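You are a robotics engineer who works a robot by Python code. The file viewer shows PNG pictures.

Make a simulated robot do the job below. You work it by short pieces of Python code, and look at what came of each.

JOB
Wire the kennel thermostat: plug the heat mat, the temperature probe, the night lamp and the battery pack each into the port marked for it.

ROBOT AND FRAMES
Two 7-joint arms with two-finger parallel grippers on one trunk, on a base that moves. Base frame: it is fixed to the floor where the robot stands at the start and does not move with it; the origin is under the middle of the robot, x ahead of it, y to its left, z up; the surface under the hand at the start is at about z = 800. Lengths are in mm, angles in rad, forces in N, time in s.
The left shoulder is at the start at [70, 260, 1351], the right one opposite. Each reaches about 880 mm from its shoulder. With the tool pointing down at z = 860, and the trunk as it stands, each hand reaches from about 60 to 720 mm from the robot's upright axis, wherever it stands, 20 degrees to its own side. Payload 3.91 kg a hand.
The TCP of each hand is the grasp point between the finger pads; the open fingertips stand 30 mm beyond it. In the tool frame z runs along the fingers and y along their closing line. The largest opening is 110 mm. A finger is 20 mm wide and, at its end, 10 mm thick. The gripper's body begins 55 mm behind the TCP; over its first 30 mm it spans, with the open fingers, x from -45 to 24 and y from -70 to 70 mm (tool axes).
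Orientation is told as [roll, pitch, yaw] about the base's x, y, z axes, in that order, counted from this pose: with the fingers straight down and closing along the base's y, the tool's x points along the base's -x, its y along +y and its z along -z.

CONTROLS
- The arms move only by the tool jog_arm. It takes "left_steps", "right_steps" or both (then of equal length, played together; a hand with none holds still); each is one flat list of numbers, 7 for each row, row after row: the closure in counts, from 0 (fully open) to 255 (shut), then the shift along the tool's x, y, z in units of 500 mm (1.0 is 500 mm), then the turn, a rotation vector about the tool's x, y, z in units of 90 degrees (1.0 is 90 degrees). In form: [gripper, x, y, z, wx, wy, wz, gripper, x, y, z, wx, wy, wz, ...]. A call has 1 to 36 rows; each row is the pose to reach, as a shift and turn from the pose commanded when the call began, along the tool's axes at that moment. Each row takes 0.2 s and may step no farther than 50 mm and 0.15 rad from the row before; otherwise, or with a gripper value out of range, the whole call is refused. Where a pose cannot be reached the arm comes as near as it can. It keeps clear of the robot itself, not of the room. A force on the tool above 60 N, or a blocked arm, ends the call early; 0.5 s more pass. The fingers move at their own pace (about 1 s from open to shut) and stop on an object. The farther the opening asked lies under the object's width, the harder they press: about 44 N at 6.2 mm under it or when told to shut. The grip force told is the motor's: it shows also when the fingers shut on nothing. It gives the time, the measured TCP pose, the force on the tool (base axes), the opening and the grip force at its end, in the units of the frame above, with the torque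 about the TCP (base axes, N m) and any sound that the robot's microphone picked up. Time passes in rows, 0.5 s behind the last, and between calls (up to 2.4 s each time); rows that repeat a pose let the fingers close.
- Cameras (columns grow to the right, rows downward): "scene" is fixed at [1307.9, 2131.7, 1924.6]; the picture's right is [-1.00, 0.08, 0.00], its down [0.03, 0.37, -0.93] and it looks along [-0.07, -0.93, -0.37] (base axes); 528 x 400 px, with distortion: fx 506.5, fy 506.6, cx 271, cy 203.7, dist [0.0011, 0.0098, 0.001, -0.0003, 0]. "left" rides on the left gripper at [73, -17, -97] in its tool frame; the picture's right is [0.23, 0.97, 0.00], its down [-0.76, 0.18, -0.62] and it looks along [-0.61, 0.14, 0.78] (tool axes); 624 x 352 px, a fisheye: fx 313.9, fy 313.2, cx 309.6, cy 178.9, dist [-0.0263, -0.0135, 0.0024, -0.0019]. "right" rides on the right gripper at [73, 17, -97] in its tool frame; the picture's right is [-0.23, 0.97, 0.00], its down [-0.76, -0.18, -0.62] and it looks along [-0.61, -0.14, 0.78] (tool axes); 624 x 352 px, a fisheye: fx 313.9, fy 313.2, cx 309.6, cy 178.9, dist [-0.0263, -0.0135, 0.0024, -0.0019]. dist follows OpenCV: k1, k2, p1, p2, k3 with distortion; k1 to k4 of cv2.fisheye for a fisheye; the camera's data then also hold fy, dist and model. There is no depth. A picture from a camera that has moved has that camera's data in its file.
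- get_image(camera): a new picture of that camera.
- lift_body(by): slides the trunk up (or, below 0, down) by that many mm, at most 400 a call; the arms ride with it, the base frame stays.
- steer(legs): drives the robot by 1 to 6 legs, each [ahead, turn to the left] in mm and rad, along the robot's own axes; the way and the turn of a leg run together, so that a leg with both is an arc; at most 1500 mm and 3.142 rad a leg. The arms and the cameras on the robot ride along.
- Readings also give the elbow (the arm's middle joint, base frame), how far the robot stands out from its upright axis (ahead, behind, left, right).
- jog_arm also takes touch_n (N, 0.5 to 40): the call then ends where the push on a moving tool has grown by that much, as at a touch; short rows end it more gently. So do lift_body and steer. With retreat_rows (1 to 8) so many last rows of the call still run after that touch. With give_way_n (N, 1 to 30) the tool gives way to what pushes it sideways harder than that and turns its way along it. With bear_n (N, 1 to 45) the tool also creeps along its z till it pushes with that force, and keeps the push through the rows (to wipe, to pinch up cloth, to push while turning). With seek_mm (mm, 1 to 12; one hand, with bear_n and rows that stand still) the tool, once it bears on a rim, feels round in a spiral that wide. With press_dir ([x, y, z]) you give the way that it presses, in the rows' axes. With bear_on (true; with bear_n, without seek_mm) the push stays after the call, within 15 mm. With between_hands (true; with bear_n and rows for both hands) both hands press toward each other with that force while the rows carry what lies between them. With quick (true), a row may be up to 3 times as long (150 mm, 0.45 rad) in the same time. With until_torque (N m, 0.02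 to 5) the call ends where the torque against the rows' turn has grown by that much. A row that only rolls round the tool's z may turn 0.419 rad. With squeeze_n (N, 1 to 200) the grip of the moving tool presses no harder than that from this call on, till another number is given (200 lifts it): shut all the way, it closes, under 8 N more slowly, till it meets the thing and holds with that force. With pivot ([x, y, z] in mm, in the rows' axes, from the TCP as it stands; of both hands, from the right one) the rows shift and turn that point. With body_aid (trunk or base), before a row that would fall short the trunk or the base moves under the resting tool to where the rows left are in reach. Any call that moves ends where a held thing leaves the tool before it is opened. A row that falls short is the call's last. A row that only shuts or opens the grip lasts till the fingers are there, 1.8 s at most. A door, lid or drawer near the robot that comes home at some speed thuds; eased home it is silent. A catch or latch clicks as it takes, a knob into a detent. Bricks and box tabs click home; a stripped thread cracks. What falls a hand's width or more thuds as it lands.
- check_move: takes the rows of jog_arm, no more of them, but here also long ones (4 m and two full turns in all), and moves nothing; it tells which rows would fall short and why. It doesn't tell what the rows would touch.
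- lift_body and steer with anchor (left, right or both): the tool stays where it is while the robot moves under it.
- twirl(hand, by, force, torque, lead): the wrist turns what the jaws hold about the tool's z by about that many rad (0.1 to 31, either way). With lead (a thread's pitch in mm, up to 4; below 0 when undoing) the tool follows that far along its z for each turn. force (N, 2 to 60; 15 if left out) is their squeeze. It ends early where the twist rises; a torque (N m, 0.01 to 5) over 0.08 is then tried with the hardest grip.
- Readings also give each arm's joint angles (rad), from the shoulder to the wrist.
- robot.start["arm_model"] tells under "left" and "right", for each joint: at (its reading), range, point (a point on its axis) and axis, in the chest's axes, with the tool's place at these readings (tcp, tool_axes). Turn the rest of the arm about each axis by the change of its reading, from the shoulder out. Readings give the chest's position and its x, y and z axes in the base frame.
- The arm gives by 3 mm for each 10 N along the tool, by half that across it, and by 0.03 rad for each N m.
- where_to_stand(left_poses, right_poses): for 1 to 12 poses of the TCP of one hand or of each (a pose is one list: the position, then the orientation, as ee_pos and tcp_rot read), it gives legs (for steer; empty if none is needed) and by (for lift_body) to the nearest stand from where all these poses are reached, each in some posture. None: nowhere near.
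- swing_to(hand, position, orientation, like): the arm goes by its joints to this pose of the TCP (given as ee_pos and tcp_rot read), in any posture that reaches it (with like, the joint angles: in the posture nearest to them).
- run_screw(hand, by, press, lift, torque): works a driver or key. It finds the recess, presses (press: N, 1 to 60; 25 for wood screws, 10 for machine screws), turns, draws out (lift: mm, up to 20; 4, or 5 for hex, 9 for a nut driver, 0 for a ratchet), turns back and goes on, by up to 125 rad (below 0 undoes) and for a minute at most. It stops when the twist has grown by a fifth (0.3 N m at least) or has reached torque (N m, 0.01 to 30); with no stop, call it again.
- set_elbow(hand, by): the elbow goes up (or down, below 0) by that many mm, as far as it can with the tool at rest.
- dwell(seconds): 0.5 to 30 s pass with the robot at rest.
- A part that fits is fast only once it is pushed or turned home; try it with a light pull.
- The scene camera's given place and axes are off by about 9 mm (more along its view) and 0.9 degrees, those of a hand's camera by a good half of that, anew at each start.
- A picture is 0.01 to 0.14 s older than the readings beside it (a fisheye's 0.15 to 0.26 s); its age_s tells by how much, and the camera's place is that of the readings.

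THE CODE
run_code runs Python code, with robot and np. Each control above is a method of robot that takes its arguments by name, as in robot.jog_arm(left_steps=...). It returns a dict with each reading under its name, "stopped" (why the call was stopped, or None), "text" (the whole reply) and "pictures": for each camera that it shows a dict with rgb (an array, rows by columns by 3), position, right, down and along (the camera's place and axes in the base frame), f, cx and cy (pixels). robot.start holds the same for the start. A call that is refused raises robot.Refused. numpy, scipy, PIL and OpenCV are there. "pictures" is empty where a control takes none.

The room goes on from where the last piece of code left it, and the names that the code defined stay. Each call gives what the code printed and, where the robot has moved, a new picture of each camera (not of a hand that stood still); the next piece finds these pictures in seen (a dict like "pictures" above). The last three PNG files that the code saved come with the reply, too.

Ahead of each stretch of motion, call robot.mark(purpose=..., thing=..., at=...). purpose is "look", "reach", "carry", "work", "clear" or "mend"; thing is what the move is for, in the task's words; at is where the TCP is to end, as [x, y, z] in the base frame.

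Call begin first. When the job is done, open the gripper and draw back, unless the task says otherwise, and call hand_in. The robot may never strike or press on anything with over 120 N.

Request:
begin()

```text
The code runs in /workdir/runs/start0.
t: 0.0
left_ee_pos: [385.1, -39.9, 1112.0]
left_tcp_rot: [-0.001, 0.0, -0.001]
left_contact_force: [0.1, 0.2, -0.7]
left_wrist_torque: [-0.01, 0.0, 0.01]
left_grip_width: 110.0
left_gripper_force: 0.0
left_joint angles: [2.124, -0.227, -2.112, 1.939, -0.77, 0.288, -2.58]
left_elbow: [385.1, 148.2, 1529.4]
right_ee_pos: [343.9, -531.9, 1091.4]
right_tcp_rot: [0.001, -0.001, 0.0]
right_contact_force: [-0.4, -0.2, 0.4]
right_wrist_torque: [0.03, -0.01, 0.0]
right_grip_width: 110.0
right_gripper_force: 0.1
right_joint angles: [-0.463, 2.257, -0.288, 2.126, -0.574, 0.154, 2.276]
right_elbow: [200.8, -560.4, 1548.1]
trunk travel left (down, up): [-861.0, 79.0]
robot x, y, heading: [0.7, -2.2, 0.002]
stands out: [463.0, 284.0, 328.0, 637.0]
chest position: [-0.7, -0.4, 1349.7]
chest axes: [[1.0, 0.0, -0.0001], [0.0, 1.0, 0.0003], [0.0001, -0.0003, 1.0]]
at 0 s; pictures: scene, right, left
```

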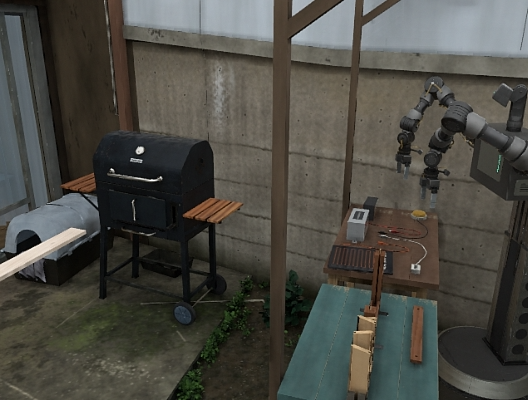

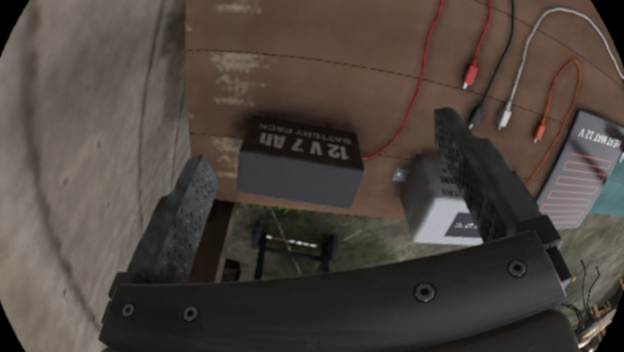

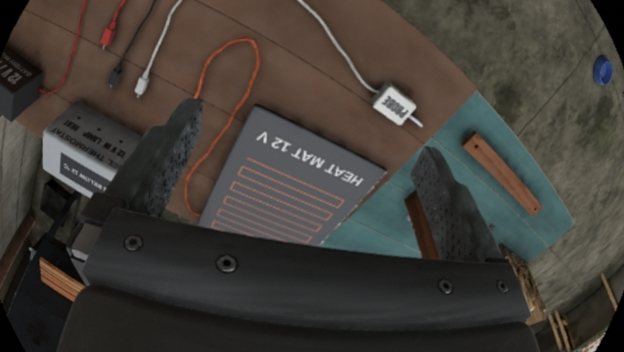

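```python
import cv2, json
from PIL import Image
print(robot.start.keys())
for k,v in robot.start['pictures'].items():
    print(k, {a:(b if a!='rgb' else b.shape) for a,b in v.items()})
print(robot.start['arm_model'])
def save(img,name,box=None,s=3):
    if box: img=img[box[1]:box[3],box[0]:box[2]]
    Image.fromarray(cv2.resize(np.ascontiguousarray(img),None,fx=s,fy=s,interpolation=cv2.INTER_CUBIC)).save(name)
P=robot.start['pictures']
save(P['scene']['rgb'],'a.png',(310,170,460,300),8)
save(P['right']['rgb'],'b.png',None,2.5)
save(P['left']['rgb'],'c.png',None,2.5)
```

```text
dict_keys(['stopped', 'text', 't', 'left_ee_pos', 'left_tcp_rot', 'left_contact_force', 'left_wrist_torque', 'left_grip_width', 'left_gripper_force', 'left_joint angles', 'left_elbow', 'right_ee_pos', 'right_tcp_rot', 'right_contact_force', 'right_wrist_torque', 'right_grip_width', 'right_gripper_force', 'right_joint angles', 'right_elbow', 'trunk travel left (down, up)', 'robot x, y, heading', 'stands out', 'chest position', 'chest axes', 'pictures', 'arm_model'])
scene {'position': array([1307.9, 2131.7, 1924.6]), 'right': array([-0.9968,  0.0798,  0.    ]), 'down': array([ 0.0295,  0.368 , -0.9294]), 'along': array([-0.0742, -0.9264, -0.3692]), 'f': 506.5, 'cx': 271.0, 'cy': 203.7, 'fy': 506.6, 'dist': array([ 0.0011,  0.0098,  0.001 , -0.0003,  0.    ]), 'model': 'radial', 'age_s': 0.099, 'rgb': (400, 528, 3)}
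right {'position': array([ 270.7, -514.4, 1187.7]), 'right': array([ 2.271e-01,  9.738e-01, -4.000e-04]), 'down': array([ 0.7616, -0.1773,  0.6233]), 'along': array([ 0.6069, -0.1419, -0.782 ]), 'f': 313.9, 'cx': 309.6, 'cy': 178.9, 'fy': 313.2, 'dist': array([-0.0263, -0.0135,  0.0024, -0.0019]), 'model': 'fisheye', 'age_s': 0.203, 'rgb': (352, 624, 3)}
left {'position': array([ 313.8,  -57.4, 1210.9]), 'right': array([-2.287e-01,  9.734e-01,  5.000e-04]), 'down': array([0.7621, 0.1788, 0.6223]), 'along': array([ 0.6057,  0.1427, -0.7828]), 'f': 313.9, 'cx': 309.6, 'cy': 178.9, 'fy': 313.2, 'dist': array([-0.0263, -0.0135,  0.0024, -0.0019]), 'model': 'fisheye', 'age_s': 0.202, 'rgb': (352, 624, 3)}
{'left': {'at': [2.12494, -0.22689, -2.11255, 1.93854, -0.77056, 0.2885, -2.58012], 'range': [[-1.15192, 2.96706], [-0.40143, 2.56563], [-2.56563, 2.56563], [0.03491, 2.51327], [-1.46608, 1.46608], [-2.00713, 2.00713], [-3.00197, 3.00197]], 'point': [[69.8, 188.2, 0.0], [69.8, 260.5, 0.0], [163.9, 235.0, 58.2], [386.6, 149.5, 177.3], [365.9, -28.3, 26.5], [384.6, -40.1, -47.8], [384.6, -40.1, -102.8]], 'axis': [[0.0, -1.0, 0.0003], [-0.5263, 0.0002, 0.8503], [-0.8285, 0.2249, -0.5129], [0.5496, 0.5022, -0.6676], [-0.8117, 0.5101, -0.2846], [0.532, 0.8467, 0.0001], [-0.0001, 0.0, 1.0]], 'slides': [False, False, False, False, False, False, False], 'tcp': [384.7, -40.1, -237.8], 'tool_axes': [[-1.0, -0.0004, -0.0001], [-0.0004, 1.0, 0.0], [0.0001, 0.0, -1.0]]}, 'right': {'at': [-0.46199, 2.25706, -0.2885, 2.12633, -0.57439, 0.15324, 2.27643], 'range': [[-1.15192, 2.96706], [-0.40143, 2.56563], [-2.56563, 2.56563], [0.03491, 2.51327], [-1.46608, 1.46608], [-2.00713, 2.00713], [-3.00197, 3.00197]], 'point': [[69.8, -187.4, 0.1], [69.8, -259.8, 0.2], [101.9, -347.6, 64.6], [200.2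, -558.0, 195.5], [335.4, -522.3, 7.8], [343.1, -531.3, -68.9], [343.1, -531.3, -123.9]], 'axis': [[0.0, -1.0, 0.0003], [-0.8952, 0.0001, 0.4456], [0.2823, -0.7735, 0.5675], [0.5852, 0.6076, 0.537], [0.6408, -0.7523, 0.153], [0.7613, 0.6484, 0.0001], [0.0003, -0.0002, -1.0]], 'slides': [False, False, False, False, False, False, False], 'tcp': [343.2, -531.4, -258.9], 'tool_axes': [[-1.0, 0.0001, -0.0003], [0.0001, 1.0, -0.0002], [0.0003, -0.0002, -1.0]]}}
at 0 s; pictures: a.png, b.png, c.png
```

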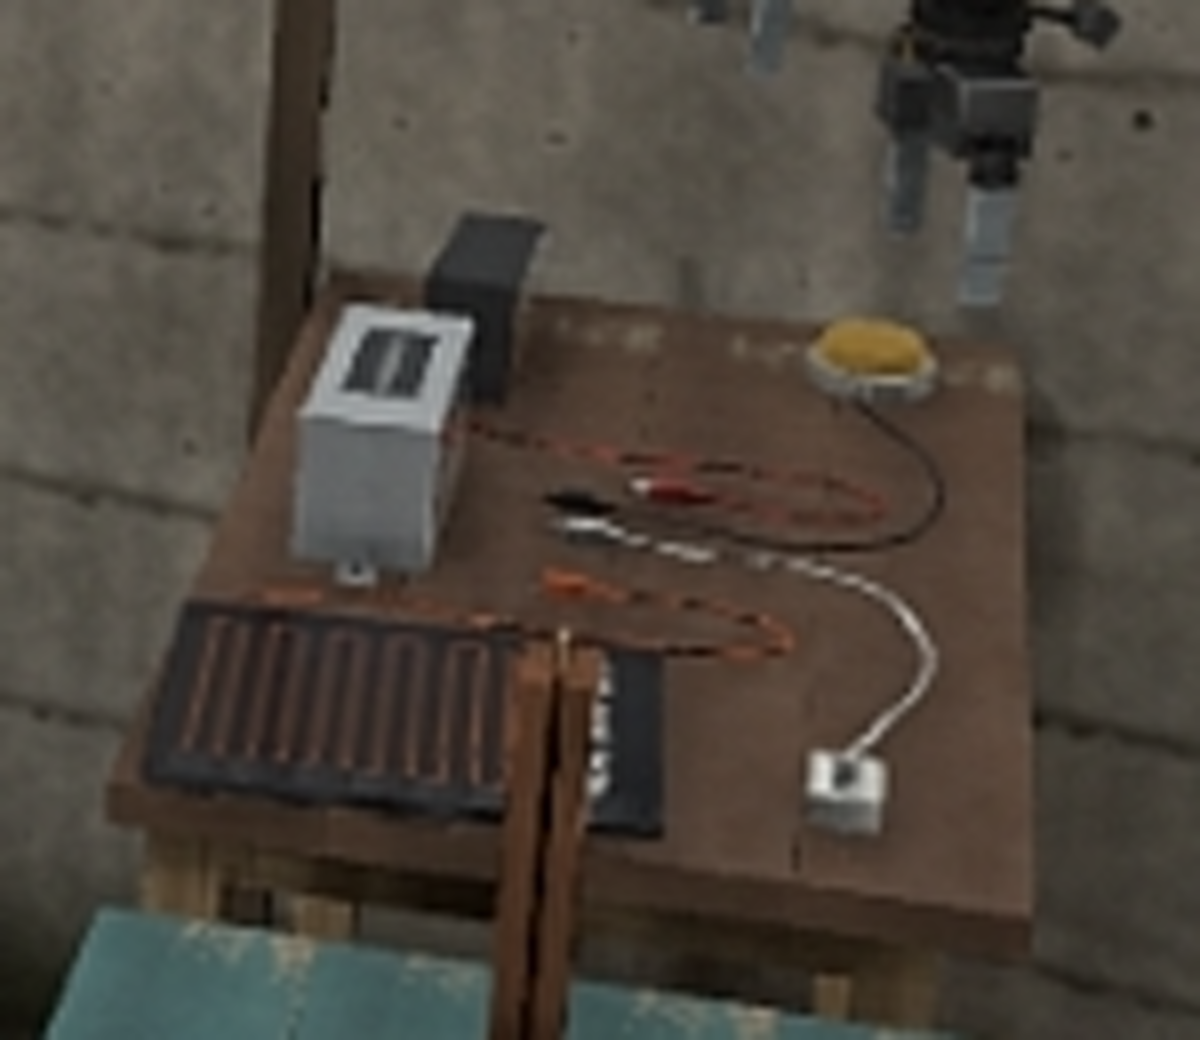

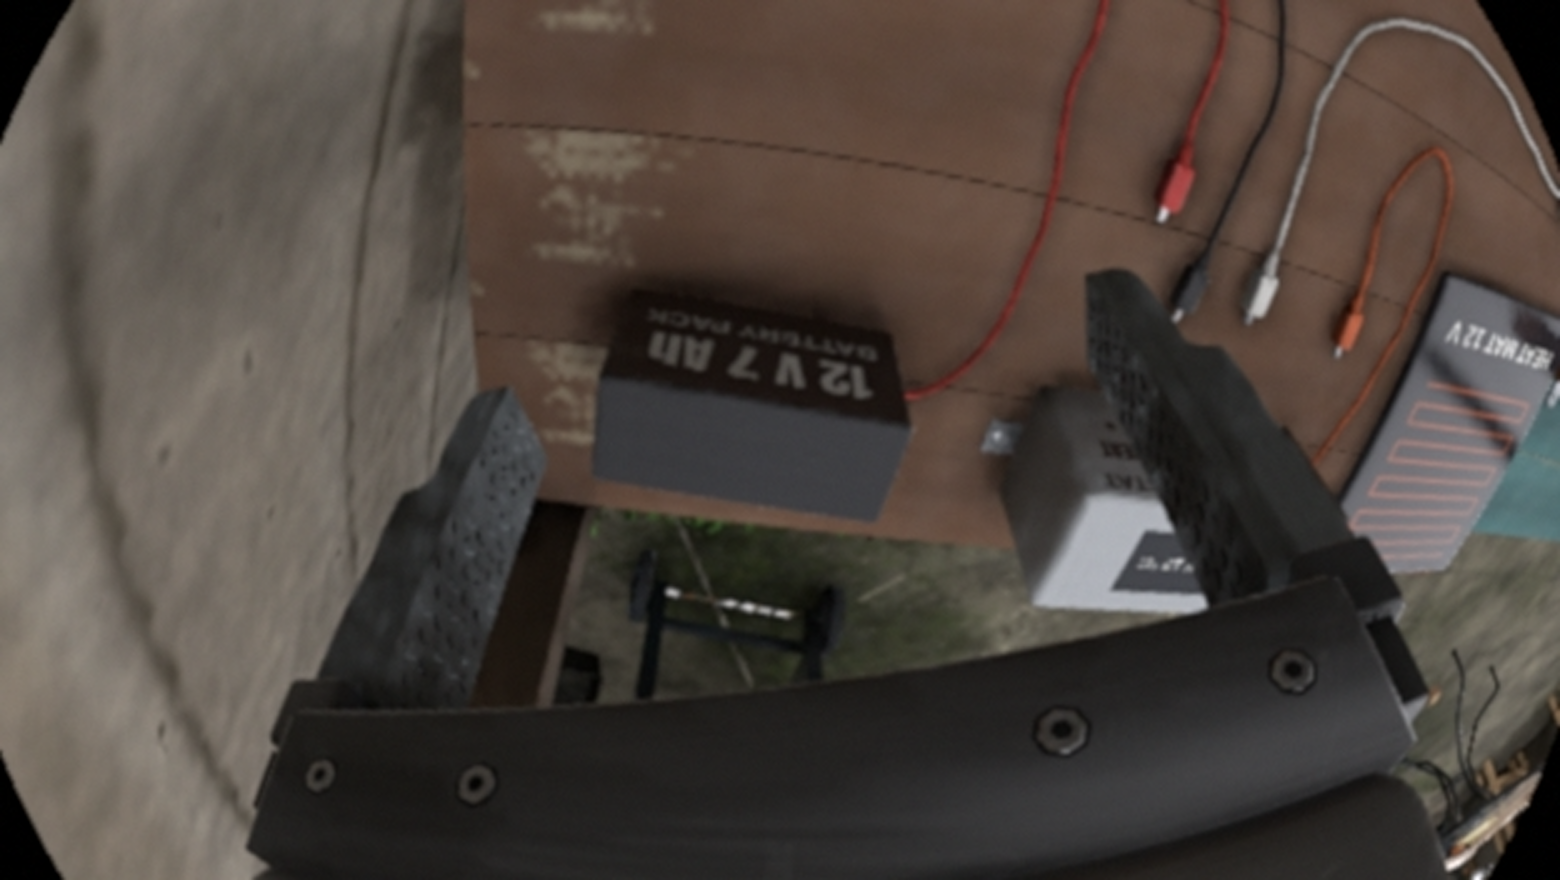

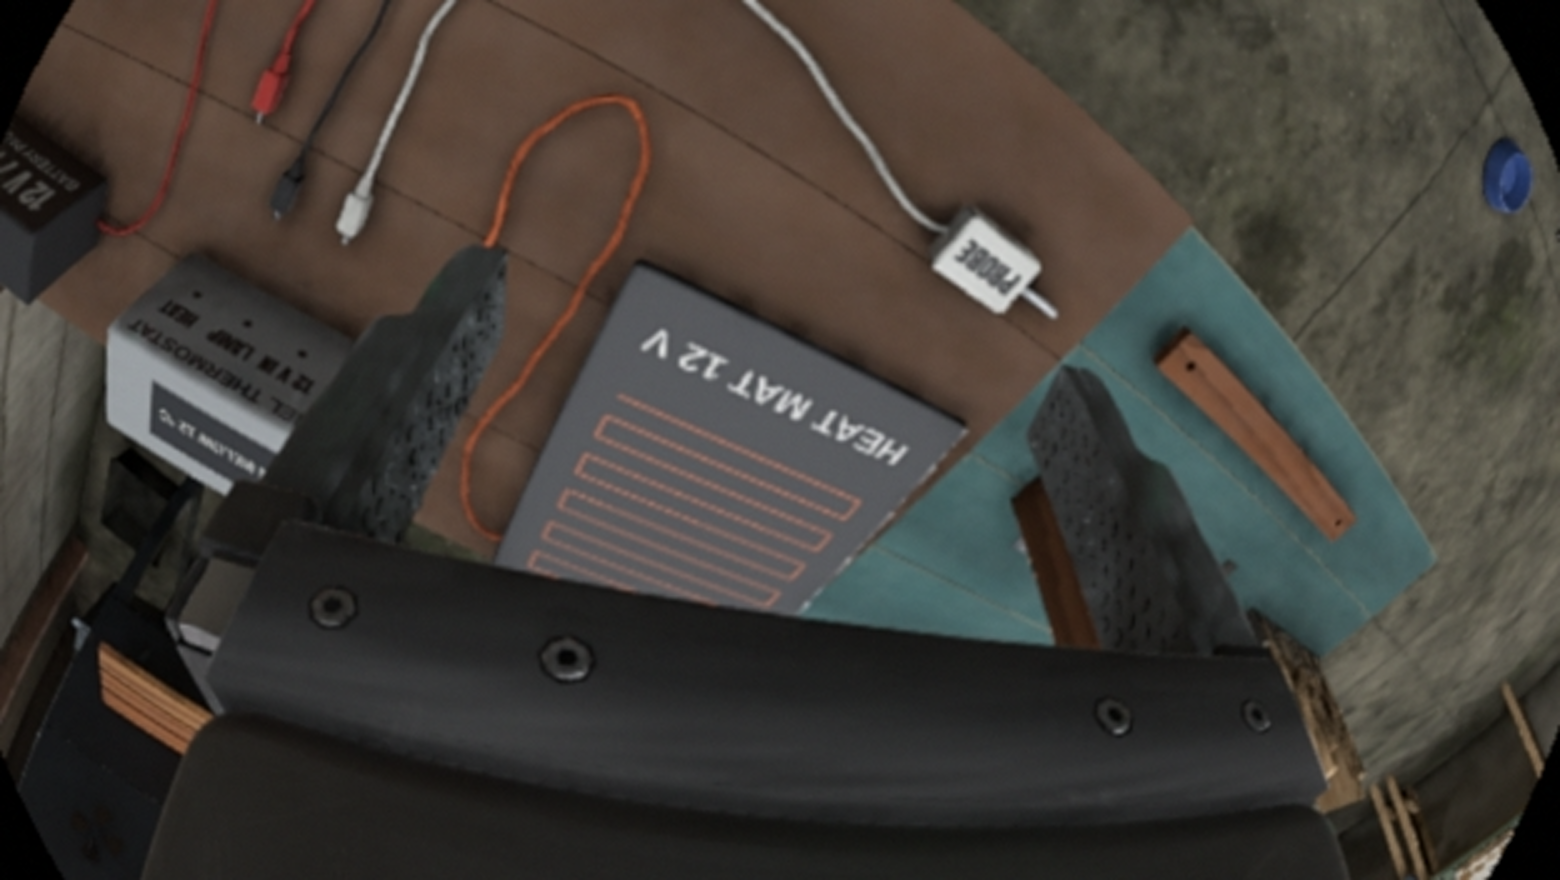

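```python
from scipy.spatial.transform import Rotation as Rot
def Kof(c): return np.array([[c['f'],0,c['cx']],[0,c['fy'],c['cy']],[0,0,1.]])
def Rof(c):
    R=np.array([c['right'],c['down'],c['along']],float).T
    u,s,vt=np.linalg.svd(R); return u@vt
def ray(c,uv):
    p=np.array(uv,float).reshape(1,1,2)
    if c['model']=='fisheye': n=cv2.fisheye.undistortPoints(p,Kof(c),np.array(c['dist'],float)[:4]).ravel()
    else: n=cv2.undistortPoints(p,Kof(c),np.array(c['dist'],float)).ravel()
    d=Rof(c)@np.array([n[0],n[1],1.]); return np.array(c['position'],float),d/np.linalg.norm(d)
def proj(c,X):
    X=np.atleast_2d(np.array(X,float)); q=(X-np.array(c['position']))@Rof(c)
    if c['model']=='fisheye':
        r=np.hypot(q[:,0],q[:,1]); th=np.arctan2(r,q[:,2]); k=c['dist']
        td=th*(1+k[0]*th**2+k[1]*th**4+k[2]*th**6+k[3]*th**8); s=td/np.maximum(r,1e-9)
        return np.c_[c['f']*q[:,0]*s+c['cx'],c['fy']*q[:,1]*s+c['cy']]
    return cv2.projectPoints(q,np.zeros(3),np.zeros(3),Kof(c),np.array(c['dist'],float))[0].reshape(-1,2)
def onz(c,uv,z):
    o,d=ray(c,uv); return o+d*(z-o[2])/d[2]
def tri(obs):
    A=np.zeros((3,3));b=np.zeros(3);rs=[ray(c,uv) for c,uv in obs]
    for o,d in rs:
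        M=np.eye(3)-np.outer(d,d);A+=M;b+=M@o
    X=np.linalg.solve(A,b)
    return X,[round(float(np.linalg.norm(np.cross(X-o,d))),2) for o,d in rs]
np.set_printoptions(precision=2,suppress=True)
def avg(cam,n=8):
    ims=[robot.get_image(camera=cam)['pictures'][cam] for i in range(n)]
    c=dict(ims[-1]); c['rgb']=np.mean([i['rgb'].astype(np.float32) for i in ims],0).round().astype(np.uint8); return c
def ortho(c,o,ex,ey,w,h,res):
    u,v=np.meshgrid(np.arange(int(w*res))/res,np.arange(int(h*res))/res)
    X=np.array(o,float)+u.reshape(-1,1)*np.array(ex,float)+v.reshape(-1,1)*np.array(ey,float)
    p=proj(c,X).astype(np.float32)
    return cv2.remap(c['rgb'],p[:,0].reshape(u.shape),p[:,1].reshape(u.shape),cv2.INTER_CUBIC)
L0,R0,S0=P['left'],P['right'],P['scene']
f=lambda x,y:((x+.5)/2.5-.5,(y+.5)/2.5-.5)
g=lambda x,y:((x+.5)/8-.5+310,(y+.5)/8-.5+170)
for n,l,r,s in [('red tip',(259,123),(1161,220),(634,486)),('black tip',(276,217),(1176,321),None),('white tip',(344,243),(1249,323),None),('red',(267,93),(1177,187),(670,490)),('white',(353,215),(1263,297),(585,525)),('box corner top near right',(107,329),(1085,493),(473,318))]:
    print(n,tri([(L0,f(*l)),(R0,f(*r))]), tri([(L0,f(*l)),(R0,f(*r)),(S0,g(*s))]) if s else '')
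for nm,c in (('a',L0),('b',R0),('c',S0)):
    im=ortho(c,[750,150,803],[0,-1,0],[-1,0,0],900,600,1.5)
    Image.fromarray(im).save(nm+'.png')
```

```text
red tip (array([ 452.28, -338.9 ,  813.04]), [0.73, 0.73]) (array([ 462.7 , -336.68,  782.52]), [19.67, 11.32, 17.29])
black tip (array([ 516.6 , -327.94,  814.4 ]), [3.05, 3.05]) 
white tip (array([ 526.72, -274.33,  816.37]), [1.85, 1.85]) 
red (array([ 431.83, -330.18,  816.45]), [0.76, 0.76]) (array([ 441.24, -327.12,  784.53]), [20.84, 11.85, 18.54])
white (array([ 507.26, -266.69,  818.04]), [2.66, 2.66]) (array([ 519.88, -261.71,  789.3 ]), [17.71, 13.02, 16.23])
box corner top near right (array([ 553.77, -417.25,  905.31]), [0.78, 0.78]) (array([ 564.94, -415.96,  882.18]), [18.48, 10.28, 21.76])
at 0 s; pictures: a.png, b.png, c.png
```

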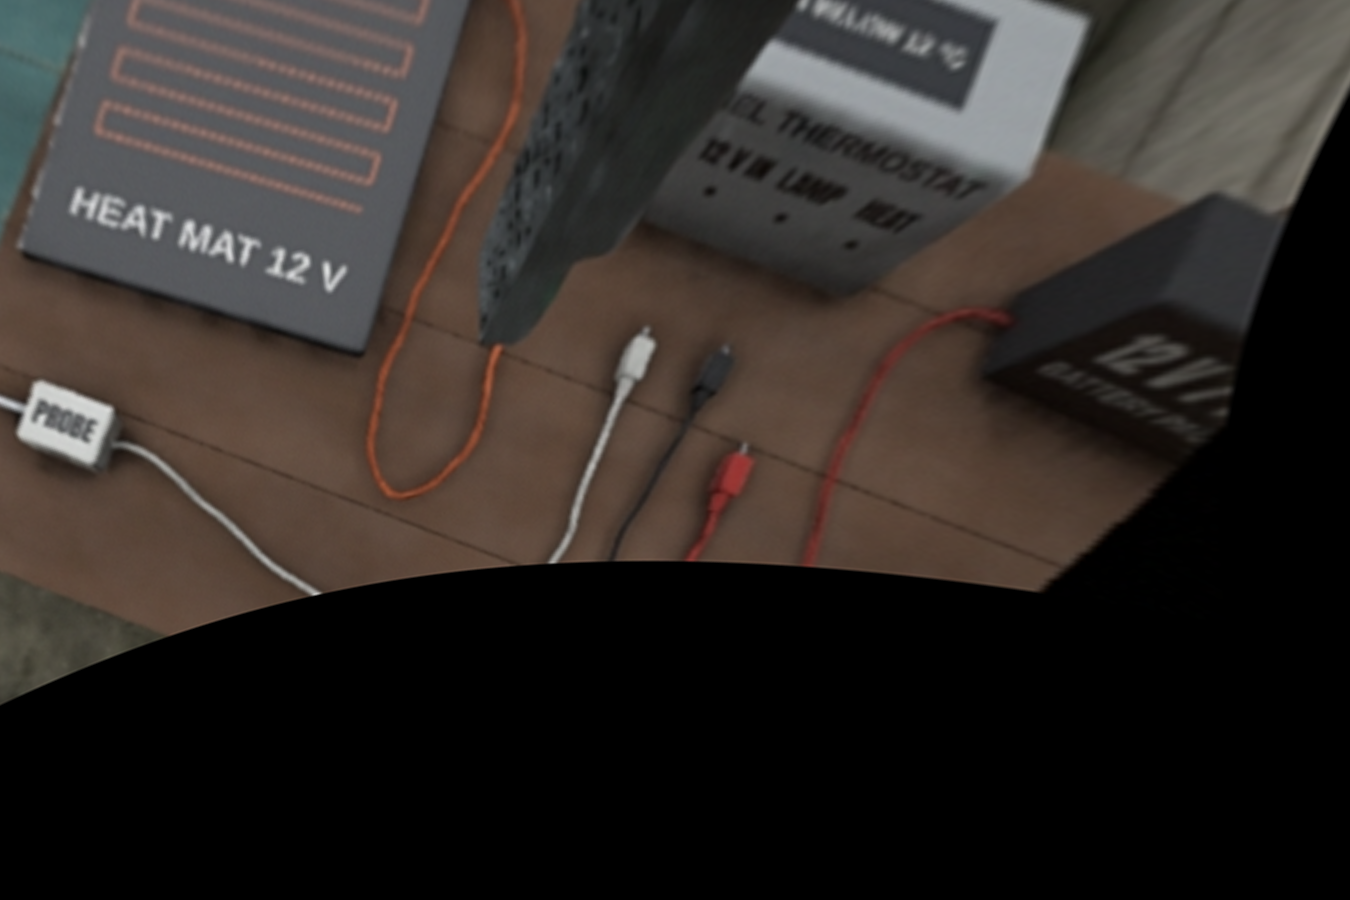

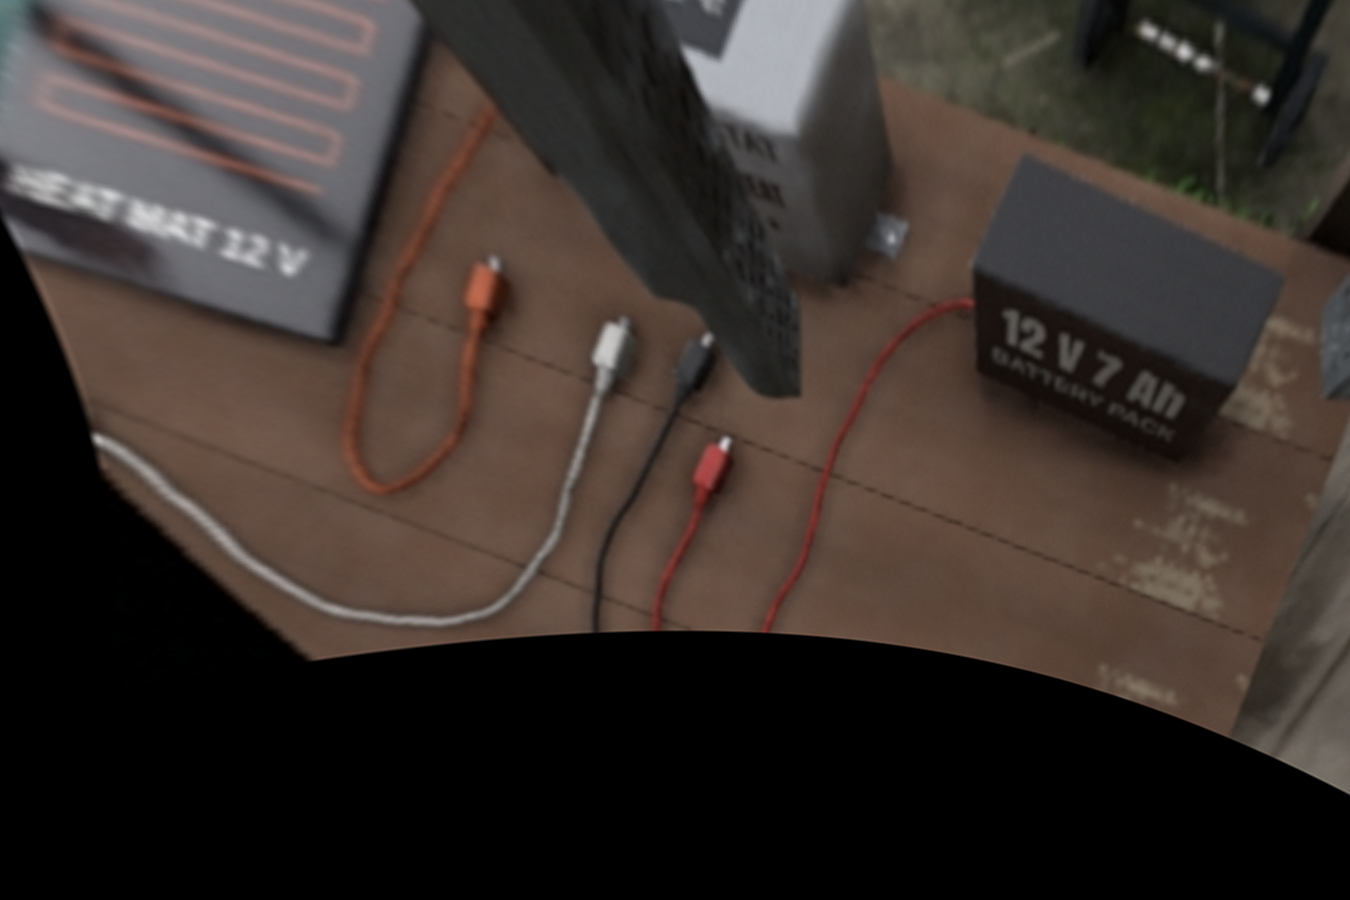

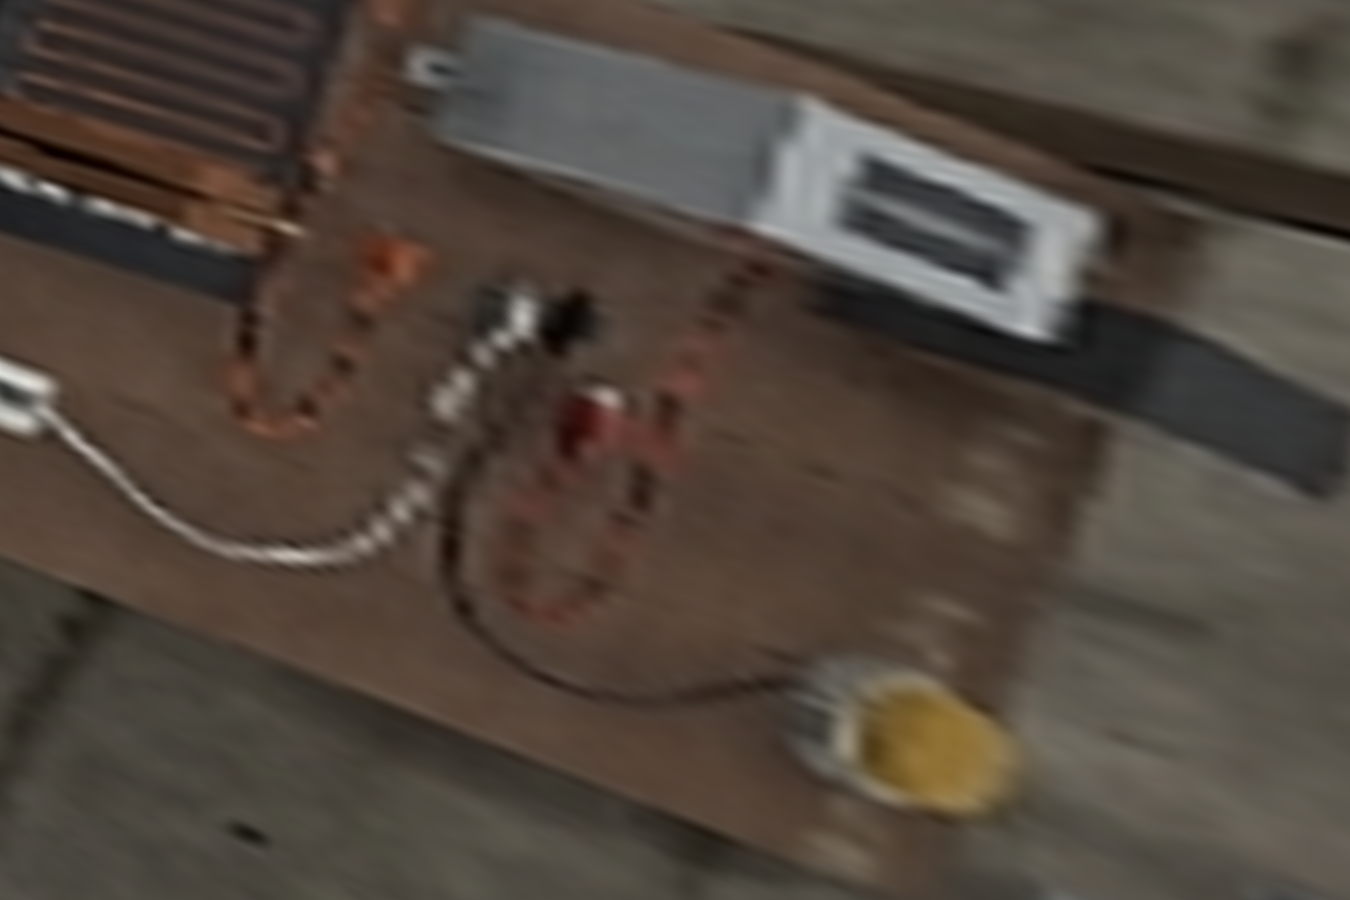

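```python
RT0=np.diag([-1.,1,-1])
def Rtool(rpy): return Rot.from_euler('xyz',rpy).as_matrix()@RT0
def cnt(w): return float(np.clip(255*(1-w/110),0,255))
st={'r':robot.start,'g':0.0}
LOG=[]
def pose(r=None):
    r=r or st['r']; return np.array(r['right_ee_pos'],float),Rtool(r['right_tcp_rot'])
def show(r):
    print('t',r['t'],'stop',r['stopped'],'pos',r['right_ee_pos'],'rot',r['right_tcp_rot'],'F',r['right_contact_force'],'T',r['right_wrist_torque'],'w',r['right_grip_width'],'gf',r['right_gripper_force'])
from scipy.interpolate import CubicSpline, PchipInterpolator
def plan(pts,rpy=None,w=None,step=35,nmin=3,gspan=(0,1)):
    p0,Ra=pose(); pts=np.vstack([p0,np.atleast_2d(pts)])
    s=np.r_[0,np.cumsum(np.linalg.norm(np.diff(pts,axis=0),axis=1)+1e-6)]
    sp=PchipInterpolator(s/s[-1],pts)
    rv=Rot.from_matrix(Ra.T@Rtool(rpy)).as_rotvec() if rpy is not None else np.zeros(3)
    n=int(max(nmin,np.ceil(1.5*s[-1]/step),np.ceil(1.5*np.linalg.norm(rv)/0.12)))
    g0=st['g']; g1=g0 if w is None else cnt(w); rows=[]
    for i in range(1,n+1):
        t=i/n; e=3*t*t-2*t**3
        ge=np.clip((t-gspan[0])/(gspan[1]-gspan[0]),0,1)
        rows.append([g0+(g1-g0)*ge,*(Ra.T@(sp(e)-p0)/500),*(rv*e/(np.pi/2))])
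    return rows
def run(rows,**k):
    r=robot.jog_arm(right_steps=[float(x) for row in rows for x in row],**k)
    st['r']=r; st['g']=rows[-1][0]; LOG.append(r); show(r); return r
def snap(n=6):
    c=avg('right',n); c['tcp'],c['Rt']=pose(); c['w']=st['r']['right_grip_width']; return c
V={}
V[0]=snap(); L0a=avg('left',6)
t=robot.get_image(camera='right'); print(t.keys(), t['text'])
rows=plan([[455,-335,965]],[0,0,-0.33])
print(robot.check_move(right_steps=[float(x) for row in rows for x in row])['text'])
robot.mark(purpose='reach',thing='heat mat plug',at=[455,-335,965])
r=run(rows); print(r['text'])
V[1]=snap(); save(V[1]['rgb'][::-1,::-1],'a.png',None,2.5)
```

```text
dict_keys(['stopped', 'text', 'taken', 'pictures']) taken
right hand would fall short: row 10, 11, 12 (row 10: joint 1, 2, 7 at its end (1 is at the shoulder); short by 19.0 mm and 0.035 rad; another posture of the arm reaches the last pose; with body_aid the robot looks for a place from which the rows are in reach)
t 2.5 stop None pos [439.4, -365.0, 982.8] rot [0.001, 0.005, -0.281] F [0.9, -0.2, -0.1] T [0.03, 0.03, 0.03] w 110.0 gf 0.0
t: 2.5
left_ee_pos: [384.5, -41.9, 1111.5]
left_tcp_rot: [0.001, 0.0, -0.001]
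left_contact_force: [-0.2, 0.2, -0.2]
left_wrist_torque: [-0.01, 0.01, -0.02]
left_grip_width: 110.0
left_gripper_force: 0.1
left_joint angles: [2.124, -0.229, -2.114, 1.937, -0.77, 0.288, -2.581]
left_elbow: [385.1, 148.2, 1529.4]
right_ee_pos: [439.4, -365.0, 982.8]
right_tcp_rot: [0.001, 0.005, -0.281]
right_contact_force: [0.9, -0.2, -0.1]
right_wrist_torque: [0.03, 0.03, 0.03]
right_grip_width: 110.0
right_gripper_force: 0.0
right_joint angles: [-1.161, 2.541, 0.333, 2.0, -0.538, -0.026, 3.009]
right_elbow: [374.0, -464.9, 1449.0]
right hand out of reach, approached as far as the arm can: row 10 (row 10: joint 1, 2, 7 at its end (1 is at the shoulder); short by 20.0 mm and 0.017 rad)
right joints allow a turn about the tool's z of: [0.0, -5.934]
trunk travel left (down, up): [-861.0, 79.0]
robot x, y, heading: [0.7, -2.2, 0.002]
stands out: [501.0, 284.0, 327.0, 547.0]
chest position: [0.2, -2.2, 1351.5]
chest axes: [[1.0, 0.0, 0.0003], [0.0, 1.0, 0.0009], [-0.0003, -0.0009, 1.0]]
at 3 s; pictures: scene, right, a.png
```

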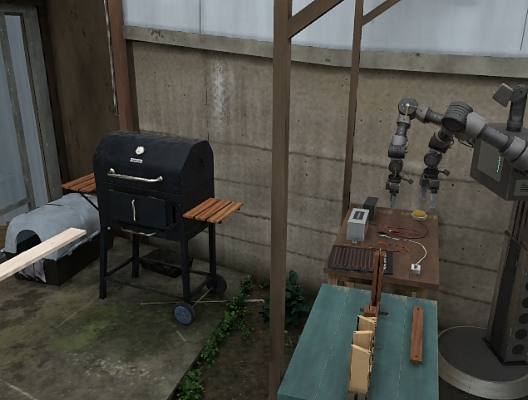

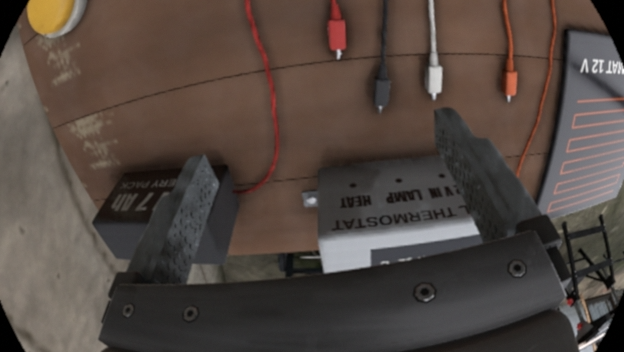

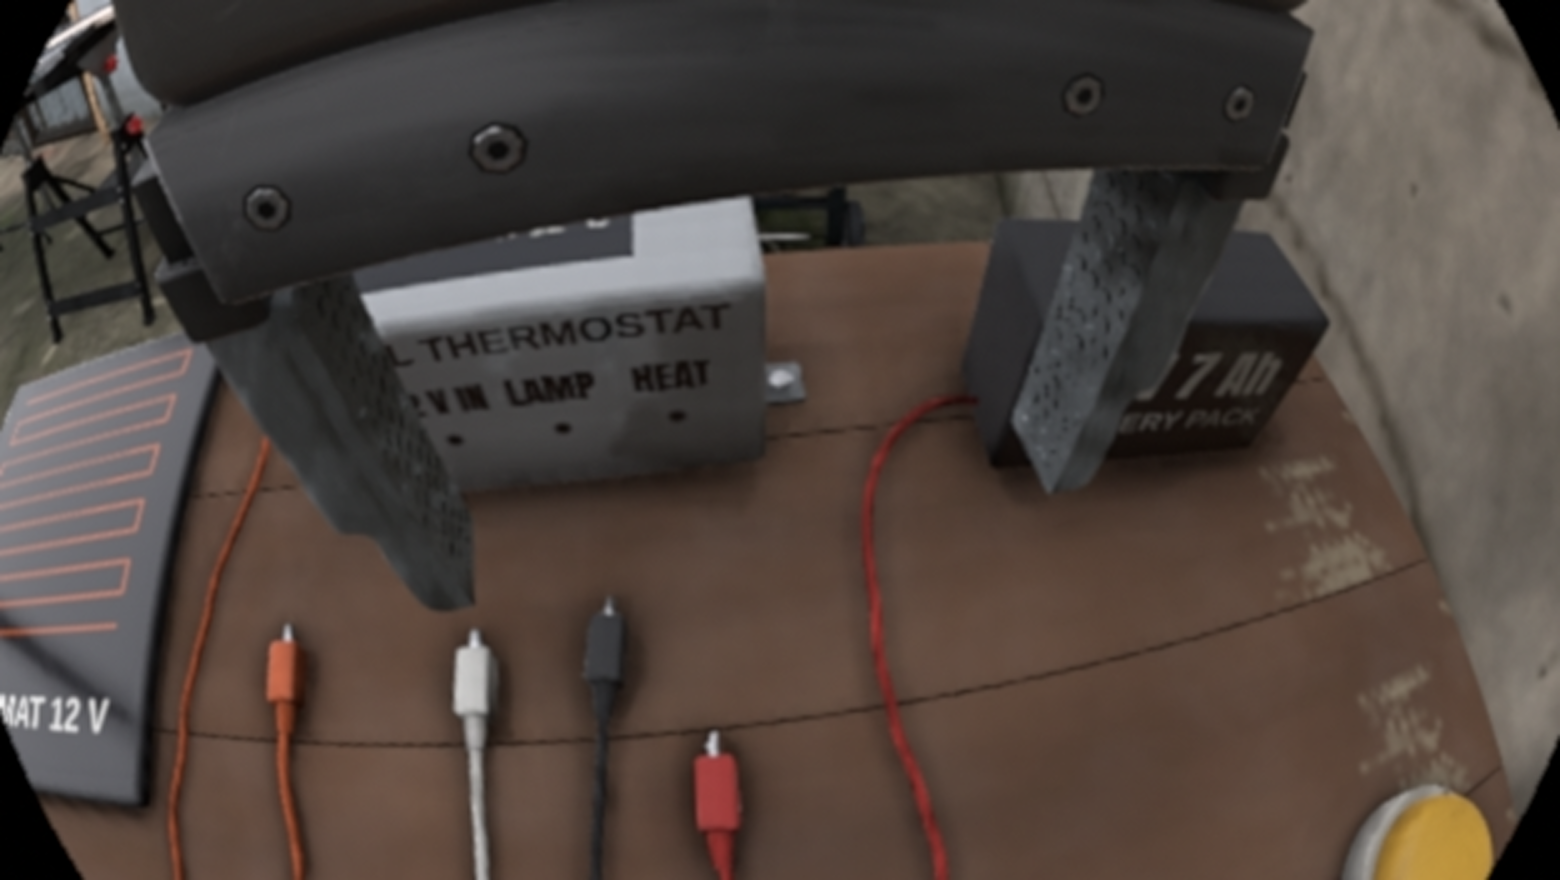

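```python
from scipy.optimize import least_squares
AM=robot.start['arm_model']
def fk(q,side='right',chest=(0,-2,1351)):
    m=AM[side]; R=np.eye(3); t=np.zeros(3); pts=[]
    for i in range(7):
        a=np.array(m['axis'][i]); a=a/np.linalg.norm(a); p=np.array(m['point'][i])
        pts.append(R@p+t+chest)
        Ri=Rot.from_rotvec(a*(q[i]-m['at'][i])).as_matrix()
        t=t+R@(p-Ri@p); R=R@Ri
    return R@np.array(m['tcp'])+t+chest, R@np.array(m['tool_axes']).T, np.array(pts)
print(fk(st['r']['right_joint angles'])[0])
def ik(p,rpy,q0,side='right',chest=(0,-2,1351)):
    rg=np.array(AM[side]['range']); mid=rg.mean(1); half=(rg[:,1]-rg[:,0])/2; Rg=Rtool(rpy)
    def f(q):
        a,R,_=fk(q,side,chest); return np.r_[(a-p),300*Rot.from_matrix(R.T@Rg).as_rotvec(),3*((q-mid)/half)**3]
    s=least_squares(f,np.clip(q0,rg[:,0]+1e-3,rg[:,1]-1e-3),bounds=(rg[:,0],rg[:,1]),max_nfev=100)
    return s.x,np.linalg.norm(s.fun[:6]),np.min(np.minimum(s.x-rg[:,0],rg[:,1]-s.x))
rng=np.random.default_rng(0)
for side in ('right','left'):
    rg=np.array(AM[side]['range'])
    for p in ([555,-175,840],[560,-380,880],[432,-330,840]):
        sol=[]
        for k in range(8):
            q0=rng.uniform(rg[:,0],rg[:,1]) if k else np.array(st['r'][side+'_joint angles'])
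            q,e,m=ik(np.array(p),[0,0,-0.35],q0,side)
            if e<1 and not any(np.abs(q-s).max()<0.4 for s in sol): sol.append(q); print(side,p,k,q,round(m,2),fk(q,side)[2][3])
```

```text
[ 440.6  -366.94  983.39]
right [560, -380, 880] 2 [ 1.36 -0.19  1.98  1.19  1.08 -0.04 -2.26] 0.21 [ 435.12 -216.68 1258.81]
right [560, -380, 880] 4 [ 1.25  0.66 -1.72  1.17 -1.15 -0.1   2.43] 0.32 [ 368.53 -470.62 1245.41]
right [432, -330, 840] 4 [ 0.08  0.12 -0.02  1.75  0.43 -1.85 -0.06] 0.15 [ 131.38 -305.04  979.16]
right [432, -330, 840] 5 [ 1.05  0.79 -1.66  1.68 -1.13 -0.41  2.73] 0.27 [ 316.84 -509.99 1204.84]
right [432, -330, 840] 7 [ 1.37 -0.36  2.24  1.71  0.85 -0.28 -2.54] 0.04 [ 421.28 -151.94 1259.43]
at 3 s; pictures: none, as the robot has not moved
```

```python
import time
def _prep(side):
    m=AM[side]; A=np.array(m['axis']);A/=np.linalg.norm(A,axis=1)[:,None]
    Ks=[np.array([[0,-a[2],a[1]],[a[2],0,-a[0]],[-a[1],a[0],0]]) for a in A]
    return A,np.array(m['point']),Ks,[K@K for K in Ks],np.array(m['at']),np.array(m['tcp']),np.array(m['tool_axes']).T,np.array(m['range'])
PM={s:_prep(s) for s in AM}
def fkb(Q,side,dz=0):
    A,Pp,Ks,K2,at,tcp,TA,rg=PM[side]; n=len(Q); R=np.tile(np.eye(3),(n,1,1)); t=np.tile([0,-2,1351.+dz],(n,1)); ps=[];ax=[]
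    for i in range(7):
        ps.append(R@Pp[i]+t); ax.append(R@A[i]); d=(Q[:,i]-at[i])[:,None,None]
        Ri=np.eye(3)+np.sin(d)*Ks[i]+(1-np.cos(d))*K2[i]
        t=t+np.einsum('nij,nj->ni',R,Pp[i]-Ri@Pp[i]); R=R@Ri
    return R@tcp+t,R@TA,np.stack(ps,1),np.stack(ax,1)
def ikb(p,rpy,side='right',dz=0,n=300,Q=None):
    rg=PM[side][-1]; Rg=Rtool(rpy)
    if Q is None: Q=rng.uniform(rg[:,0],rg[:,1],(n,7))
    for it in range(60):
        x,R,ps,ax=fkb(Q,side,dz)
        e=np.c_[p-x,300*Rot.from_matrix(Rg@R.transpose(0,2,1)).as_rotvec()]
        J=np.concatenate([np.cross(ax,x[:,None]-ps),300*ax],2).transpose(0,2,1)
        dq=(J.transpose(0,2,1)@np.linalg.solve(J@J.transpose(0,2,1)+100*np.eye(6),e[...,None]))[...,0]
        dq*=np.minimum(1,0.4/np.abs(dq).max(1))[:,None]
        Q=np.clip(Q+dq,rg[:,0],rg[:,1])
    ok=np.linalg.norm(e,axis=1)<1; Q=Q[ok]
    m=np.minimum(Q-rg[:,0],rg[:,1]-Q).min(1); o=np.argsort(-m)
    return Q[o],m[o],ps[ok][o][:,3]
T={'or':[555,-175,840],'heat':[560,-380,880],'red':[432,-330,840]}
for dz in (0,-100,-200):
  for pit in (0,-0.2):
    for nme,p in T.items():
        Q,m,el=ikb(np.array(p),[0,pit,-0.35],'right',dz)
        for fam,msk in (('out',Q[:,2]<-0.8),('mid',np.abs(Q[:,2])<=0.8),('in',Q[:,2]>0.8)):
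            if msk.any(): print(dz,pit,nme,fam,Q[msk][0],round(m[msk][0],2),el[msk][0].round())
print(robot.where_to_stand(right_poses=[p+[0,0,-0.35] for p in T.values()])['text'])
```

```text
0 0 or out [ 1.17  0.27 -1.72  1.08 -1.16 -0.22  2.72] 0.28 [ 411. -333. 1202.]
0 0 or mid [ 0.5  -0.08  0.08  1.14 -1.02 -1.7   1.34] 0.31 [ 279. -234. 1036.]
0 0 heat out [ 1.36  0.64 -1.99  1.22 -1.    0.02  2.54] 0.46 [ 381. -465. 1272.]
0 0 heat mid [ 0.45  0.1   0.24  1.35 -0.07 -1.81  0.16] 0.2 [ 261. -306. 1026.]
0 0 heat in [ 1.49 -0.12  2.32  1.26  0.82  0.13 -2.45] 0.25 [ 445. -241. 1300.]
0 0 red out [ 1.    0.8  -1.58  1.67 -1.17 -0.43  2.71] 0.29 [ 310. -511. 1195.]
0 0 red mid [ 0.08  0.02  0.18  1.76  0.02 -1.84  0.15] 0.16 [ 130. -275.  977.]
0 0 red in [ 1.46 -0.28  2.43  1.73  0.7  -0.23 -2.62] 0.13 [ 434. -179. 1286.]
0 -0.2 or out [ 1.07  0.33 -1.56  1.25 -1.18 -0.59  2.74] 0.26 [ 393. -353. 1174.]
0 -0.2 or mid [ 0.45  0.05 -0.2   1.29 -1.03 -1.54  1.56] 0.44 [ 261. -273. 1023.]
0 -0.2 heat out [ 1.25  0.74 -1.78  1.4  -0.99 -0.33  2.54] 0.46 [ 351. -496. 1250.]
0 -0.2 heat mid [ 0.34  0.1   0.19  1.5   0.   -1.66  0.14] 0.35 [ 225. -305. 1008.]
0 -0.2 heat in [ 1.52 -0.19  2.36  1.46  0.65 -0.14 -2.52] 0.21 [ 444. -212. 1309.]
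0 -0.2 red out [ 0.87  0.83 -1.47  1.79 -1.13 -0.72  2.71] 0.3 [ 285. -520. 1175.]
0 -0.2 red mid [-0.02  0.05  0.1   1.86  0.06 -1.65  0.2 ] 0.36 [  92. -285.  973.]
0 -0.2 red in [ 1.46 -0.31  2.51  1.85  0.52 -0.5  -2.6 ] 0.05 [ 431. -165. 1286.]
-100 0 or out [ 1.35  0.34 -1.7   1.36 -1.32 -0.16  2.93] 0.07 [ 427. -360. 1167.]
-100 0 or mid [ 0.46 -0.08 -0.15  1.53 -0.01 -2.    0.53] 0.0 [ 265. -226.  928.]
-100 0 heat out [ 1.63  0.7  -2.11  1.44 -1.08  0.1   2.68] 0.32 [ 377. -485. 1253.]
-100 0 heat in [ 1.72 -0.16  2.31  1.49  0.86  0.2  -2.57] 0.24 [ 446. -225. 1287.]
-100 0 red out [ 1.18  0.86 -1.54  1.92 -1.4  -0.32  2.94] 0.06 [ 319. -529. 1150.]
-100 0 red in [ 1.66 -0.35  2.33  1.97  0.85 -0.18 -2.74] 0.06 [ 434. -155. 1262.]
-100 -0.2 or out [ 1.7   0.16 -2.45  1.62 -0.75 -0.1  -2.92] 0.08 [ 446. -301. 1276.]
-100 -0.2 or mid [ 0.4   0.01 -0.32  1.66  0.04 -1.88  0.62] 0.13 [ 245. -256.  914.]
-100 -0.2 heat out [ 1.5   0.8  -1.86  1.61 -1.15 -0.24  2.71] 0.29 [ 352. -514. 1222.]
-100 -0.2 heat mid [ 0.43  0.1   0.21  1.7  -0.06 -1.95  0.17] 0.06 [ 255. -307.  923.]
-100 -0.2 heat in [ 1.63 -0.31  2.11  1.64  0.93 -0.14 -2.54] 0.09 [ 439. -173. 1259.]
-100 -0.2 red mid [ 0.06  0.09  0.08  2.1   0.08 -1.98  0.2 ] 0.03 [ 124. -299.  877.]
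-100 -0.2 red in [ 1.73 -0.3   2.53  2.09  0.61 -0.45 -2.78] 0.04 [ 436. -166. 1283.]
-200 0 or out [ 1.91  0.21 -2.41  1.64 -0.78  0.28 -2.96] 0.04 [ 431. -320. 1253.]
-200 0 heat out [ 1.86  0.72 -2.14  1.55 -1.2   0.22  2.73] 0.27 [ 364. -492. 1221.]
-200 0 heat mid [-1.11  2.53  0.63  1.61 -0.89  0.35  2.86] 0.03 [ 369. -463. 1270.]
-200 0 heat in [ 1.9  -0.21  2.21  1.59  1.    0.31 -2.59] 0.19 [ 431. -208. 1254.]
-200 0 red in [ 1.99 -0.3   2.44  2.13  0.75 -0.01 -2.87] 0.1 [ 416. -170. 1278.]
-200 -0.2 or out [ 1.9   0.21 -2.36  1.76 -0.87  0.   -2.88] 0.13 [ 431. -321. 1252.]
-200 -0.2 heat out [ 1.74  0.83 -1.9   1.72 -1.29 -0.1   2.81] 0.17 [ 345. -520. 1189.]
-200 -0.2 heat mid [-1.09  2.47  0.66  1.78 -0.88  0.05  2.94] 0.06 [ 355. -482. 1271.]
-200 -0.2 heat in [ 1.94 -0.27  2.26  1.78  0.85  0.06 -2.69] 0.13 [ 422. -184. 1268.]
-200 -0.2 red out [ 1.97  0.71 -2.44  2.26 -0.95 -0.31 -2.98] 0.02 [ 354. -494. 1246.]
-200 -0.2 red mid [-1.08  2.53  0.51  2.26 -0.77 -0.3  -2.98] 0.03 [ 363. -467. 1277.]
-200 -0.2 red in [ 2.03 -0.27  2.57  2.26  0.59 -0.3  -2.91] 0.0 [ 412. -177. 1293.]
legs: []
by: -100.0
at 3 s; pictures: scene
```

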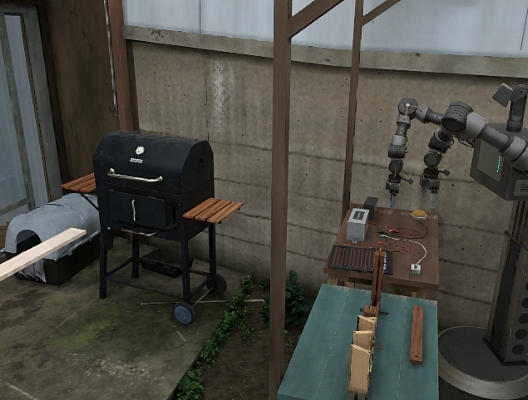

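```python
S1=avg('scene',6)
save(S1['rgb'],'a.png',(180,40,528,400),3.5)
for uv in [(235,296),(260,300),(315,308),(460,330),(480,335)]: print(uv,onz(S1,uv,0))
h=lambda x,y:(623-((x+.5)/2.5-.5),351-((y+.5)/2.5-.5))
print('heat',tri([(V[1],h(677,415)),(L0,f(196,294))]),tri([(V[1],h(677,415)),(V[0],f(1110,426))]))
print('lamp',tri([(V[1],h(563,428)),(L0,f(247,323))]))
print('12v',tri([(V[1],h(455,440)),(L0,f(302,354))]))
for n,a,b in [('red',(713,733),(1161,220)),('blk',(609,598),(1176,321)),('wh',(474,630),(1249,323)),('or',(288,625),(1338,357))]:
    print(n,tri([(V[1],h(*a)),(V[0],f(*b))]))
Image.fromarray(ortho(V[1],[750,0,808],[0,-1,0],[-1,0,0],600,450,2)).save('b.png')
```

```text
(235, 296) [1315.02 -960.66    0.  ]
(260, 300) [1142.31 -894.93   -0.  ]
(315, 308) [ 776.65 -766.06    0.  ]
(460, 330) [ -97.62 -448.49    0.  ]
(480, 335) [-199.71 -388.74    0.  ]
heat (array([ 564.9 , -387.02,  839.94]), [2.47, 2.47]) (array([ 558.39, -384.82,  852.35]), [0.29, 0.29])
lamp (array([ 581.43, -343.74,  839.9 ]), [2.61, 2.61])
12v (array([ 598.02, -300.25,  840.39]), [2.72, 2.72])
red (array([ 449.81, -343.59,  822.62]), [1.33, 1.33])
blk (array([ 513.08, -333.13,  825.62]), [0.29, 0.29])
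wh (array([ 521.49, -281.67,  828.45]), [0.79, 0.79])
or (array([ 551.69, -208.5 ,  837.5 ]), [0.08, 0.08])
at 3 s; pictures: a.png, b.png
```

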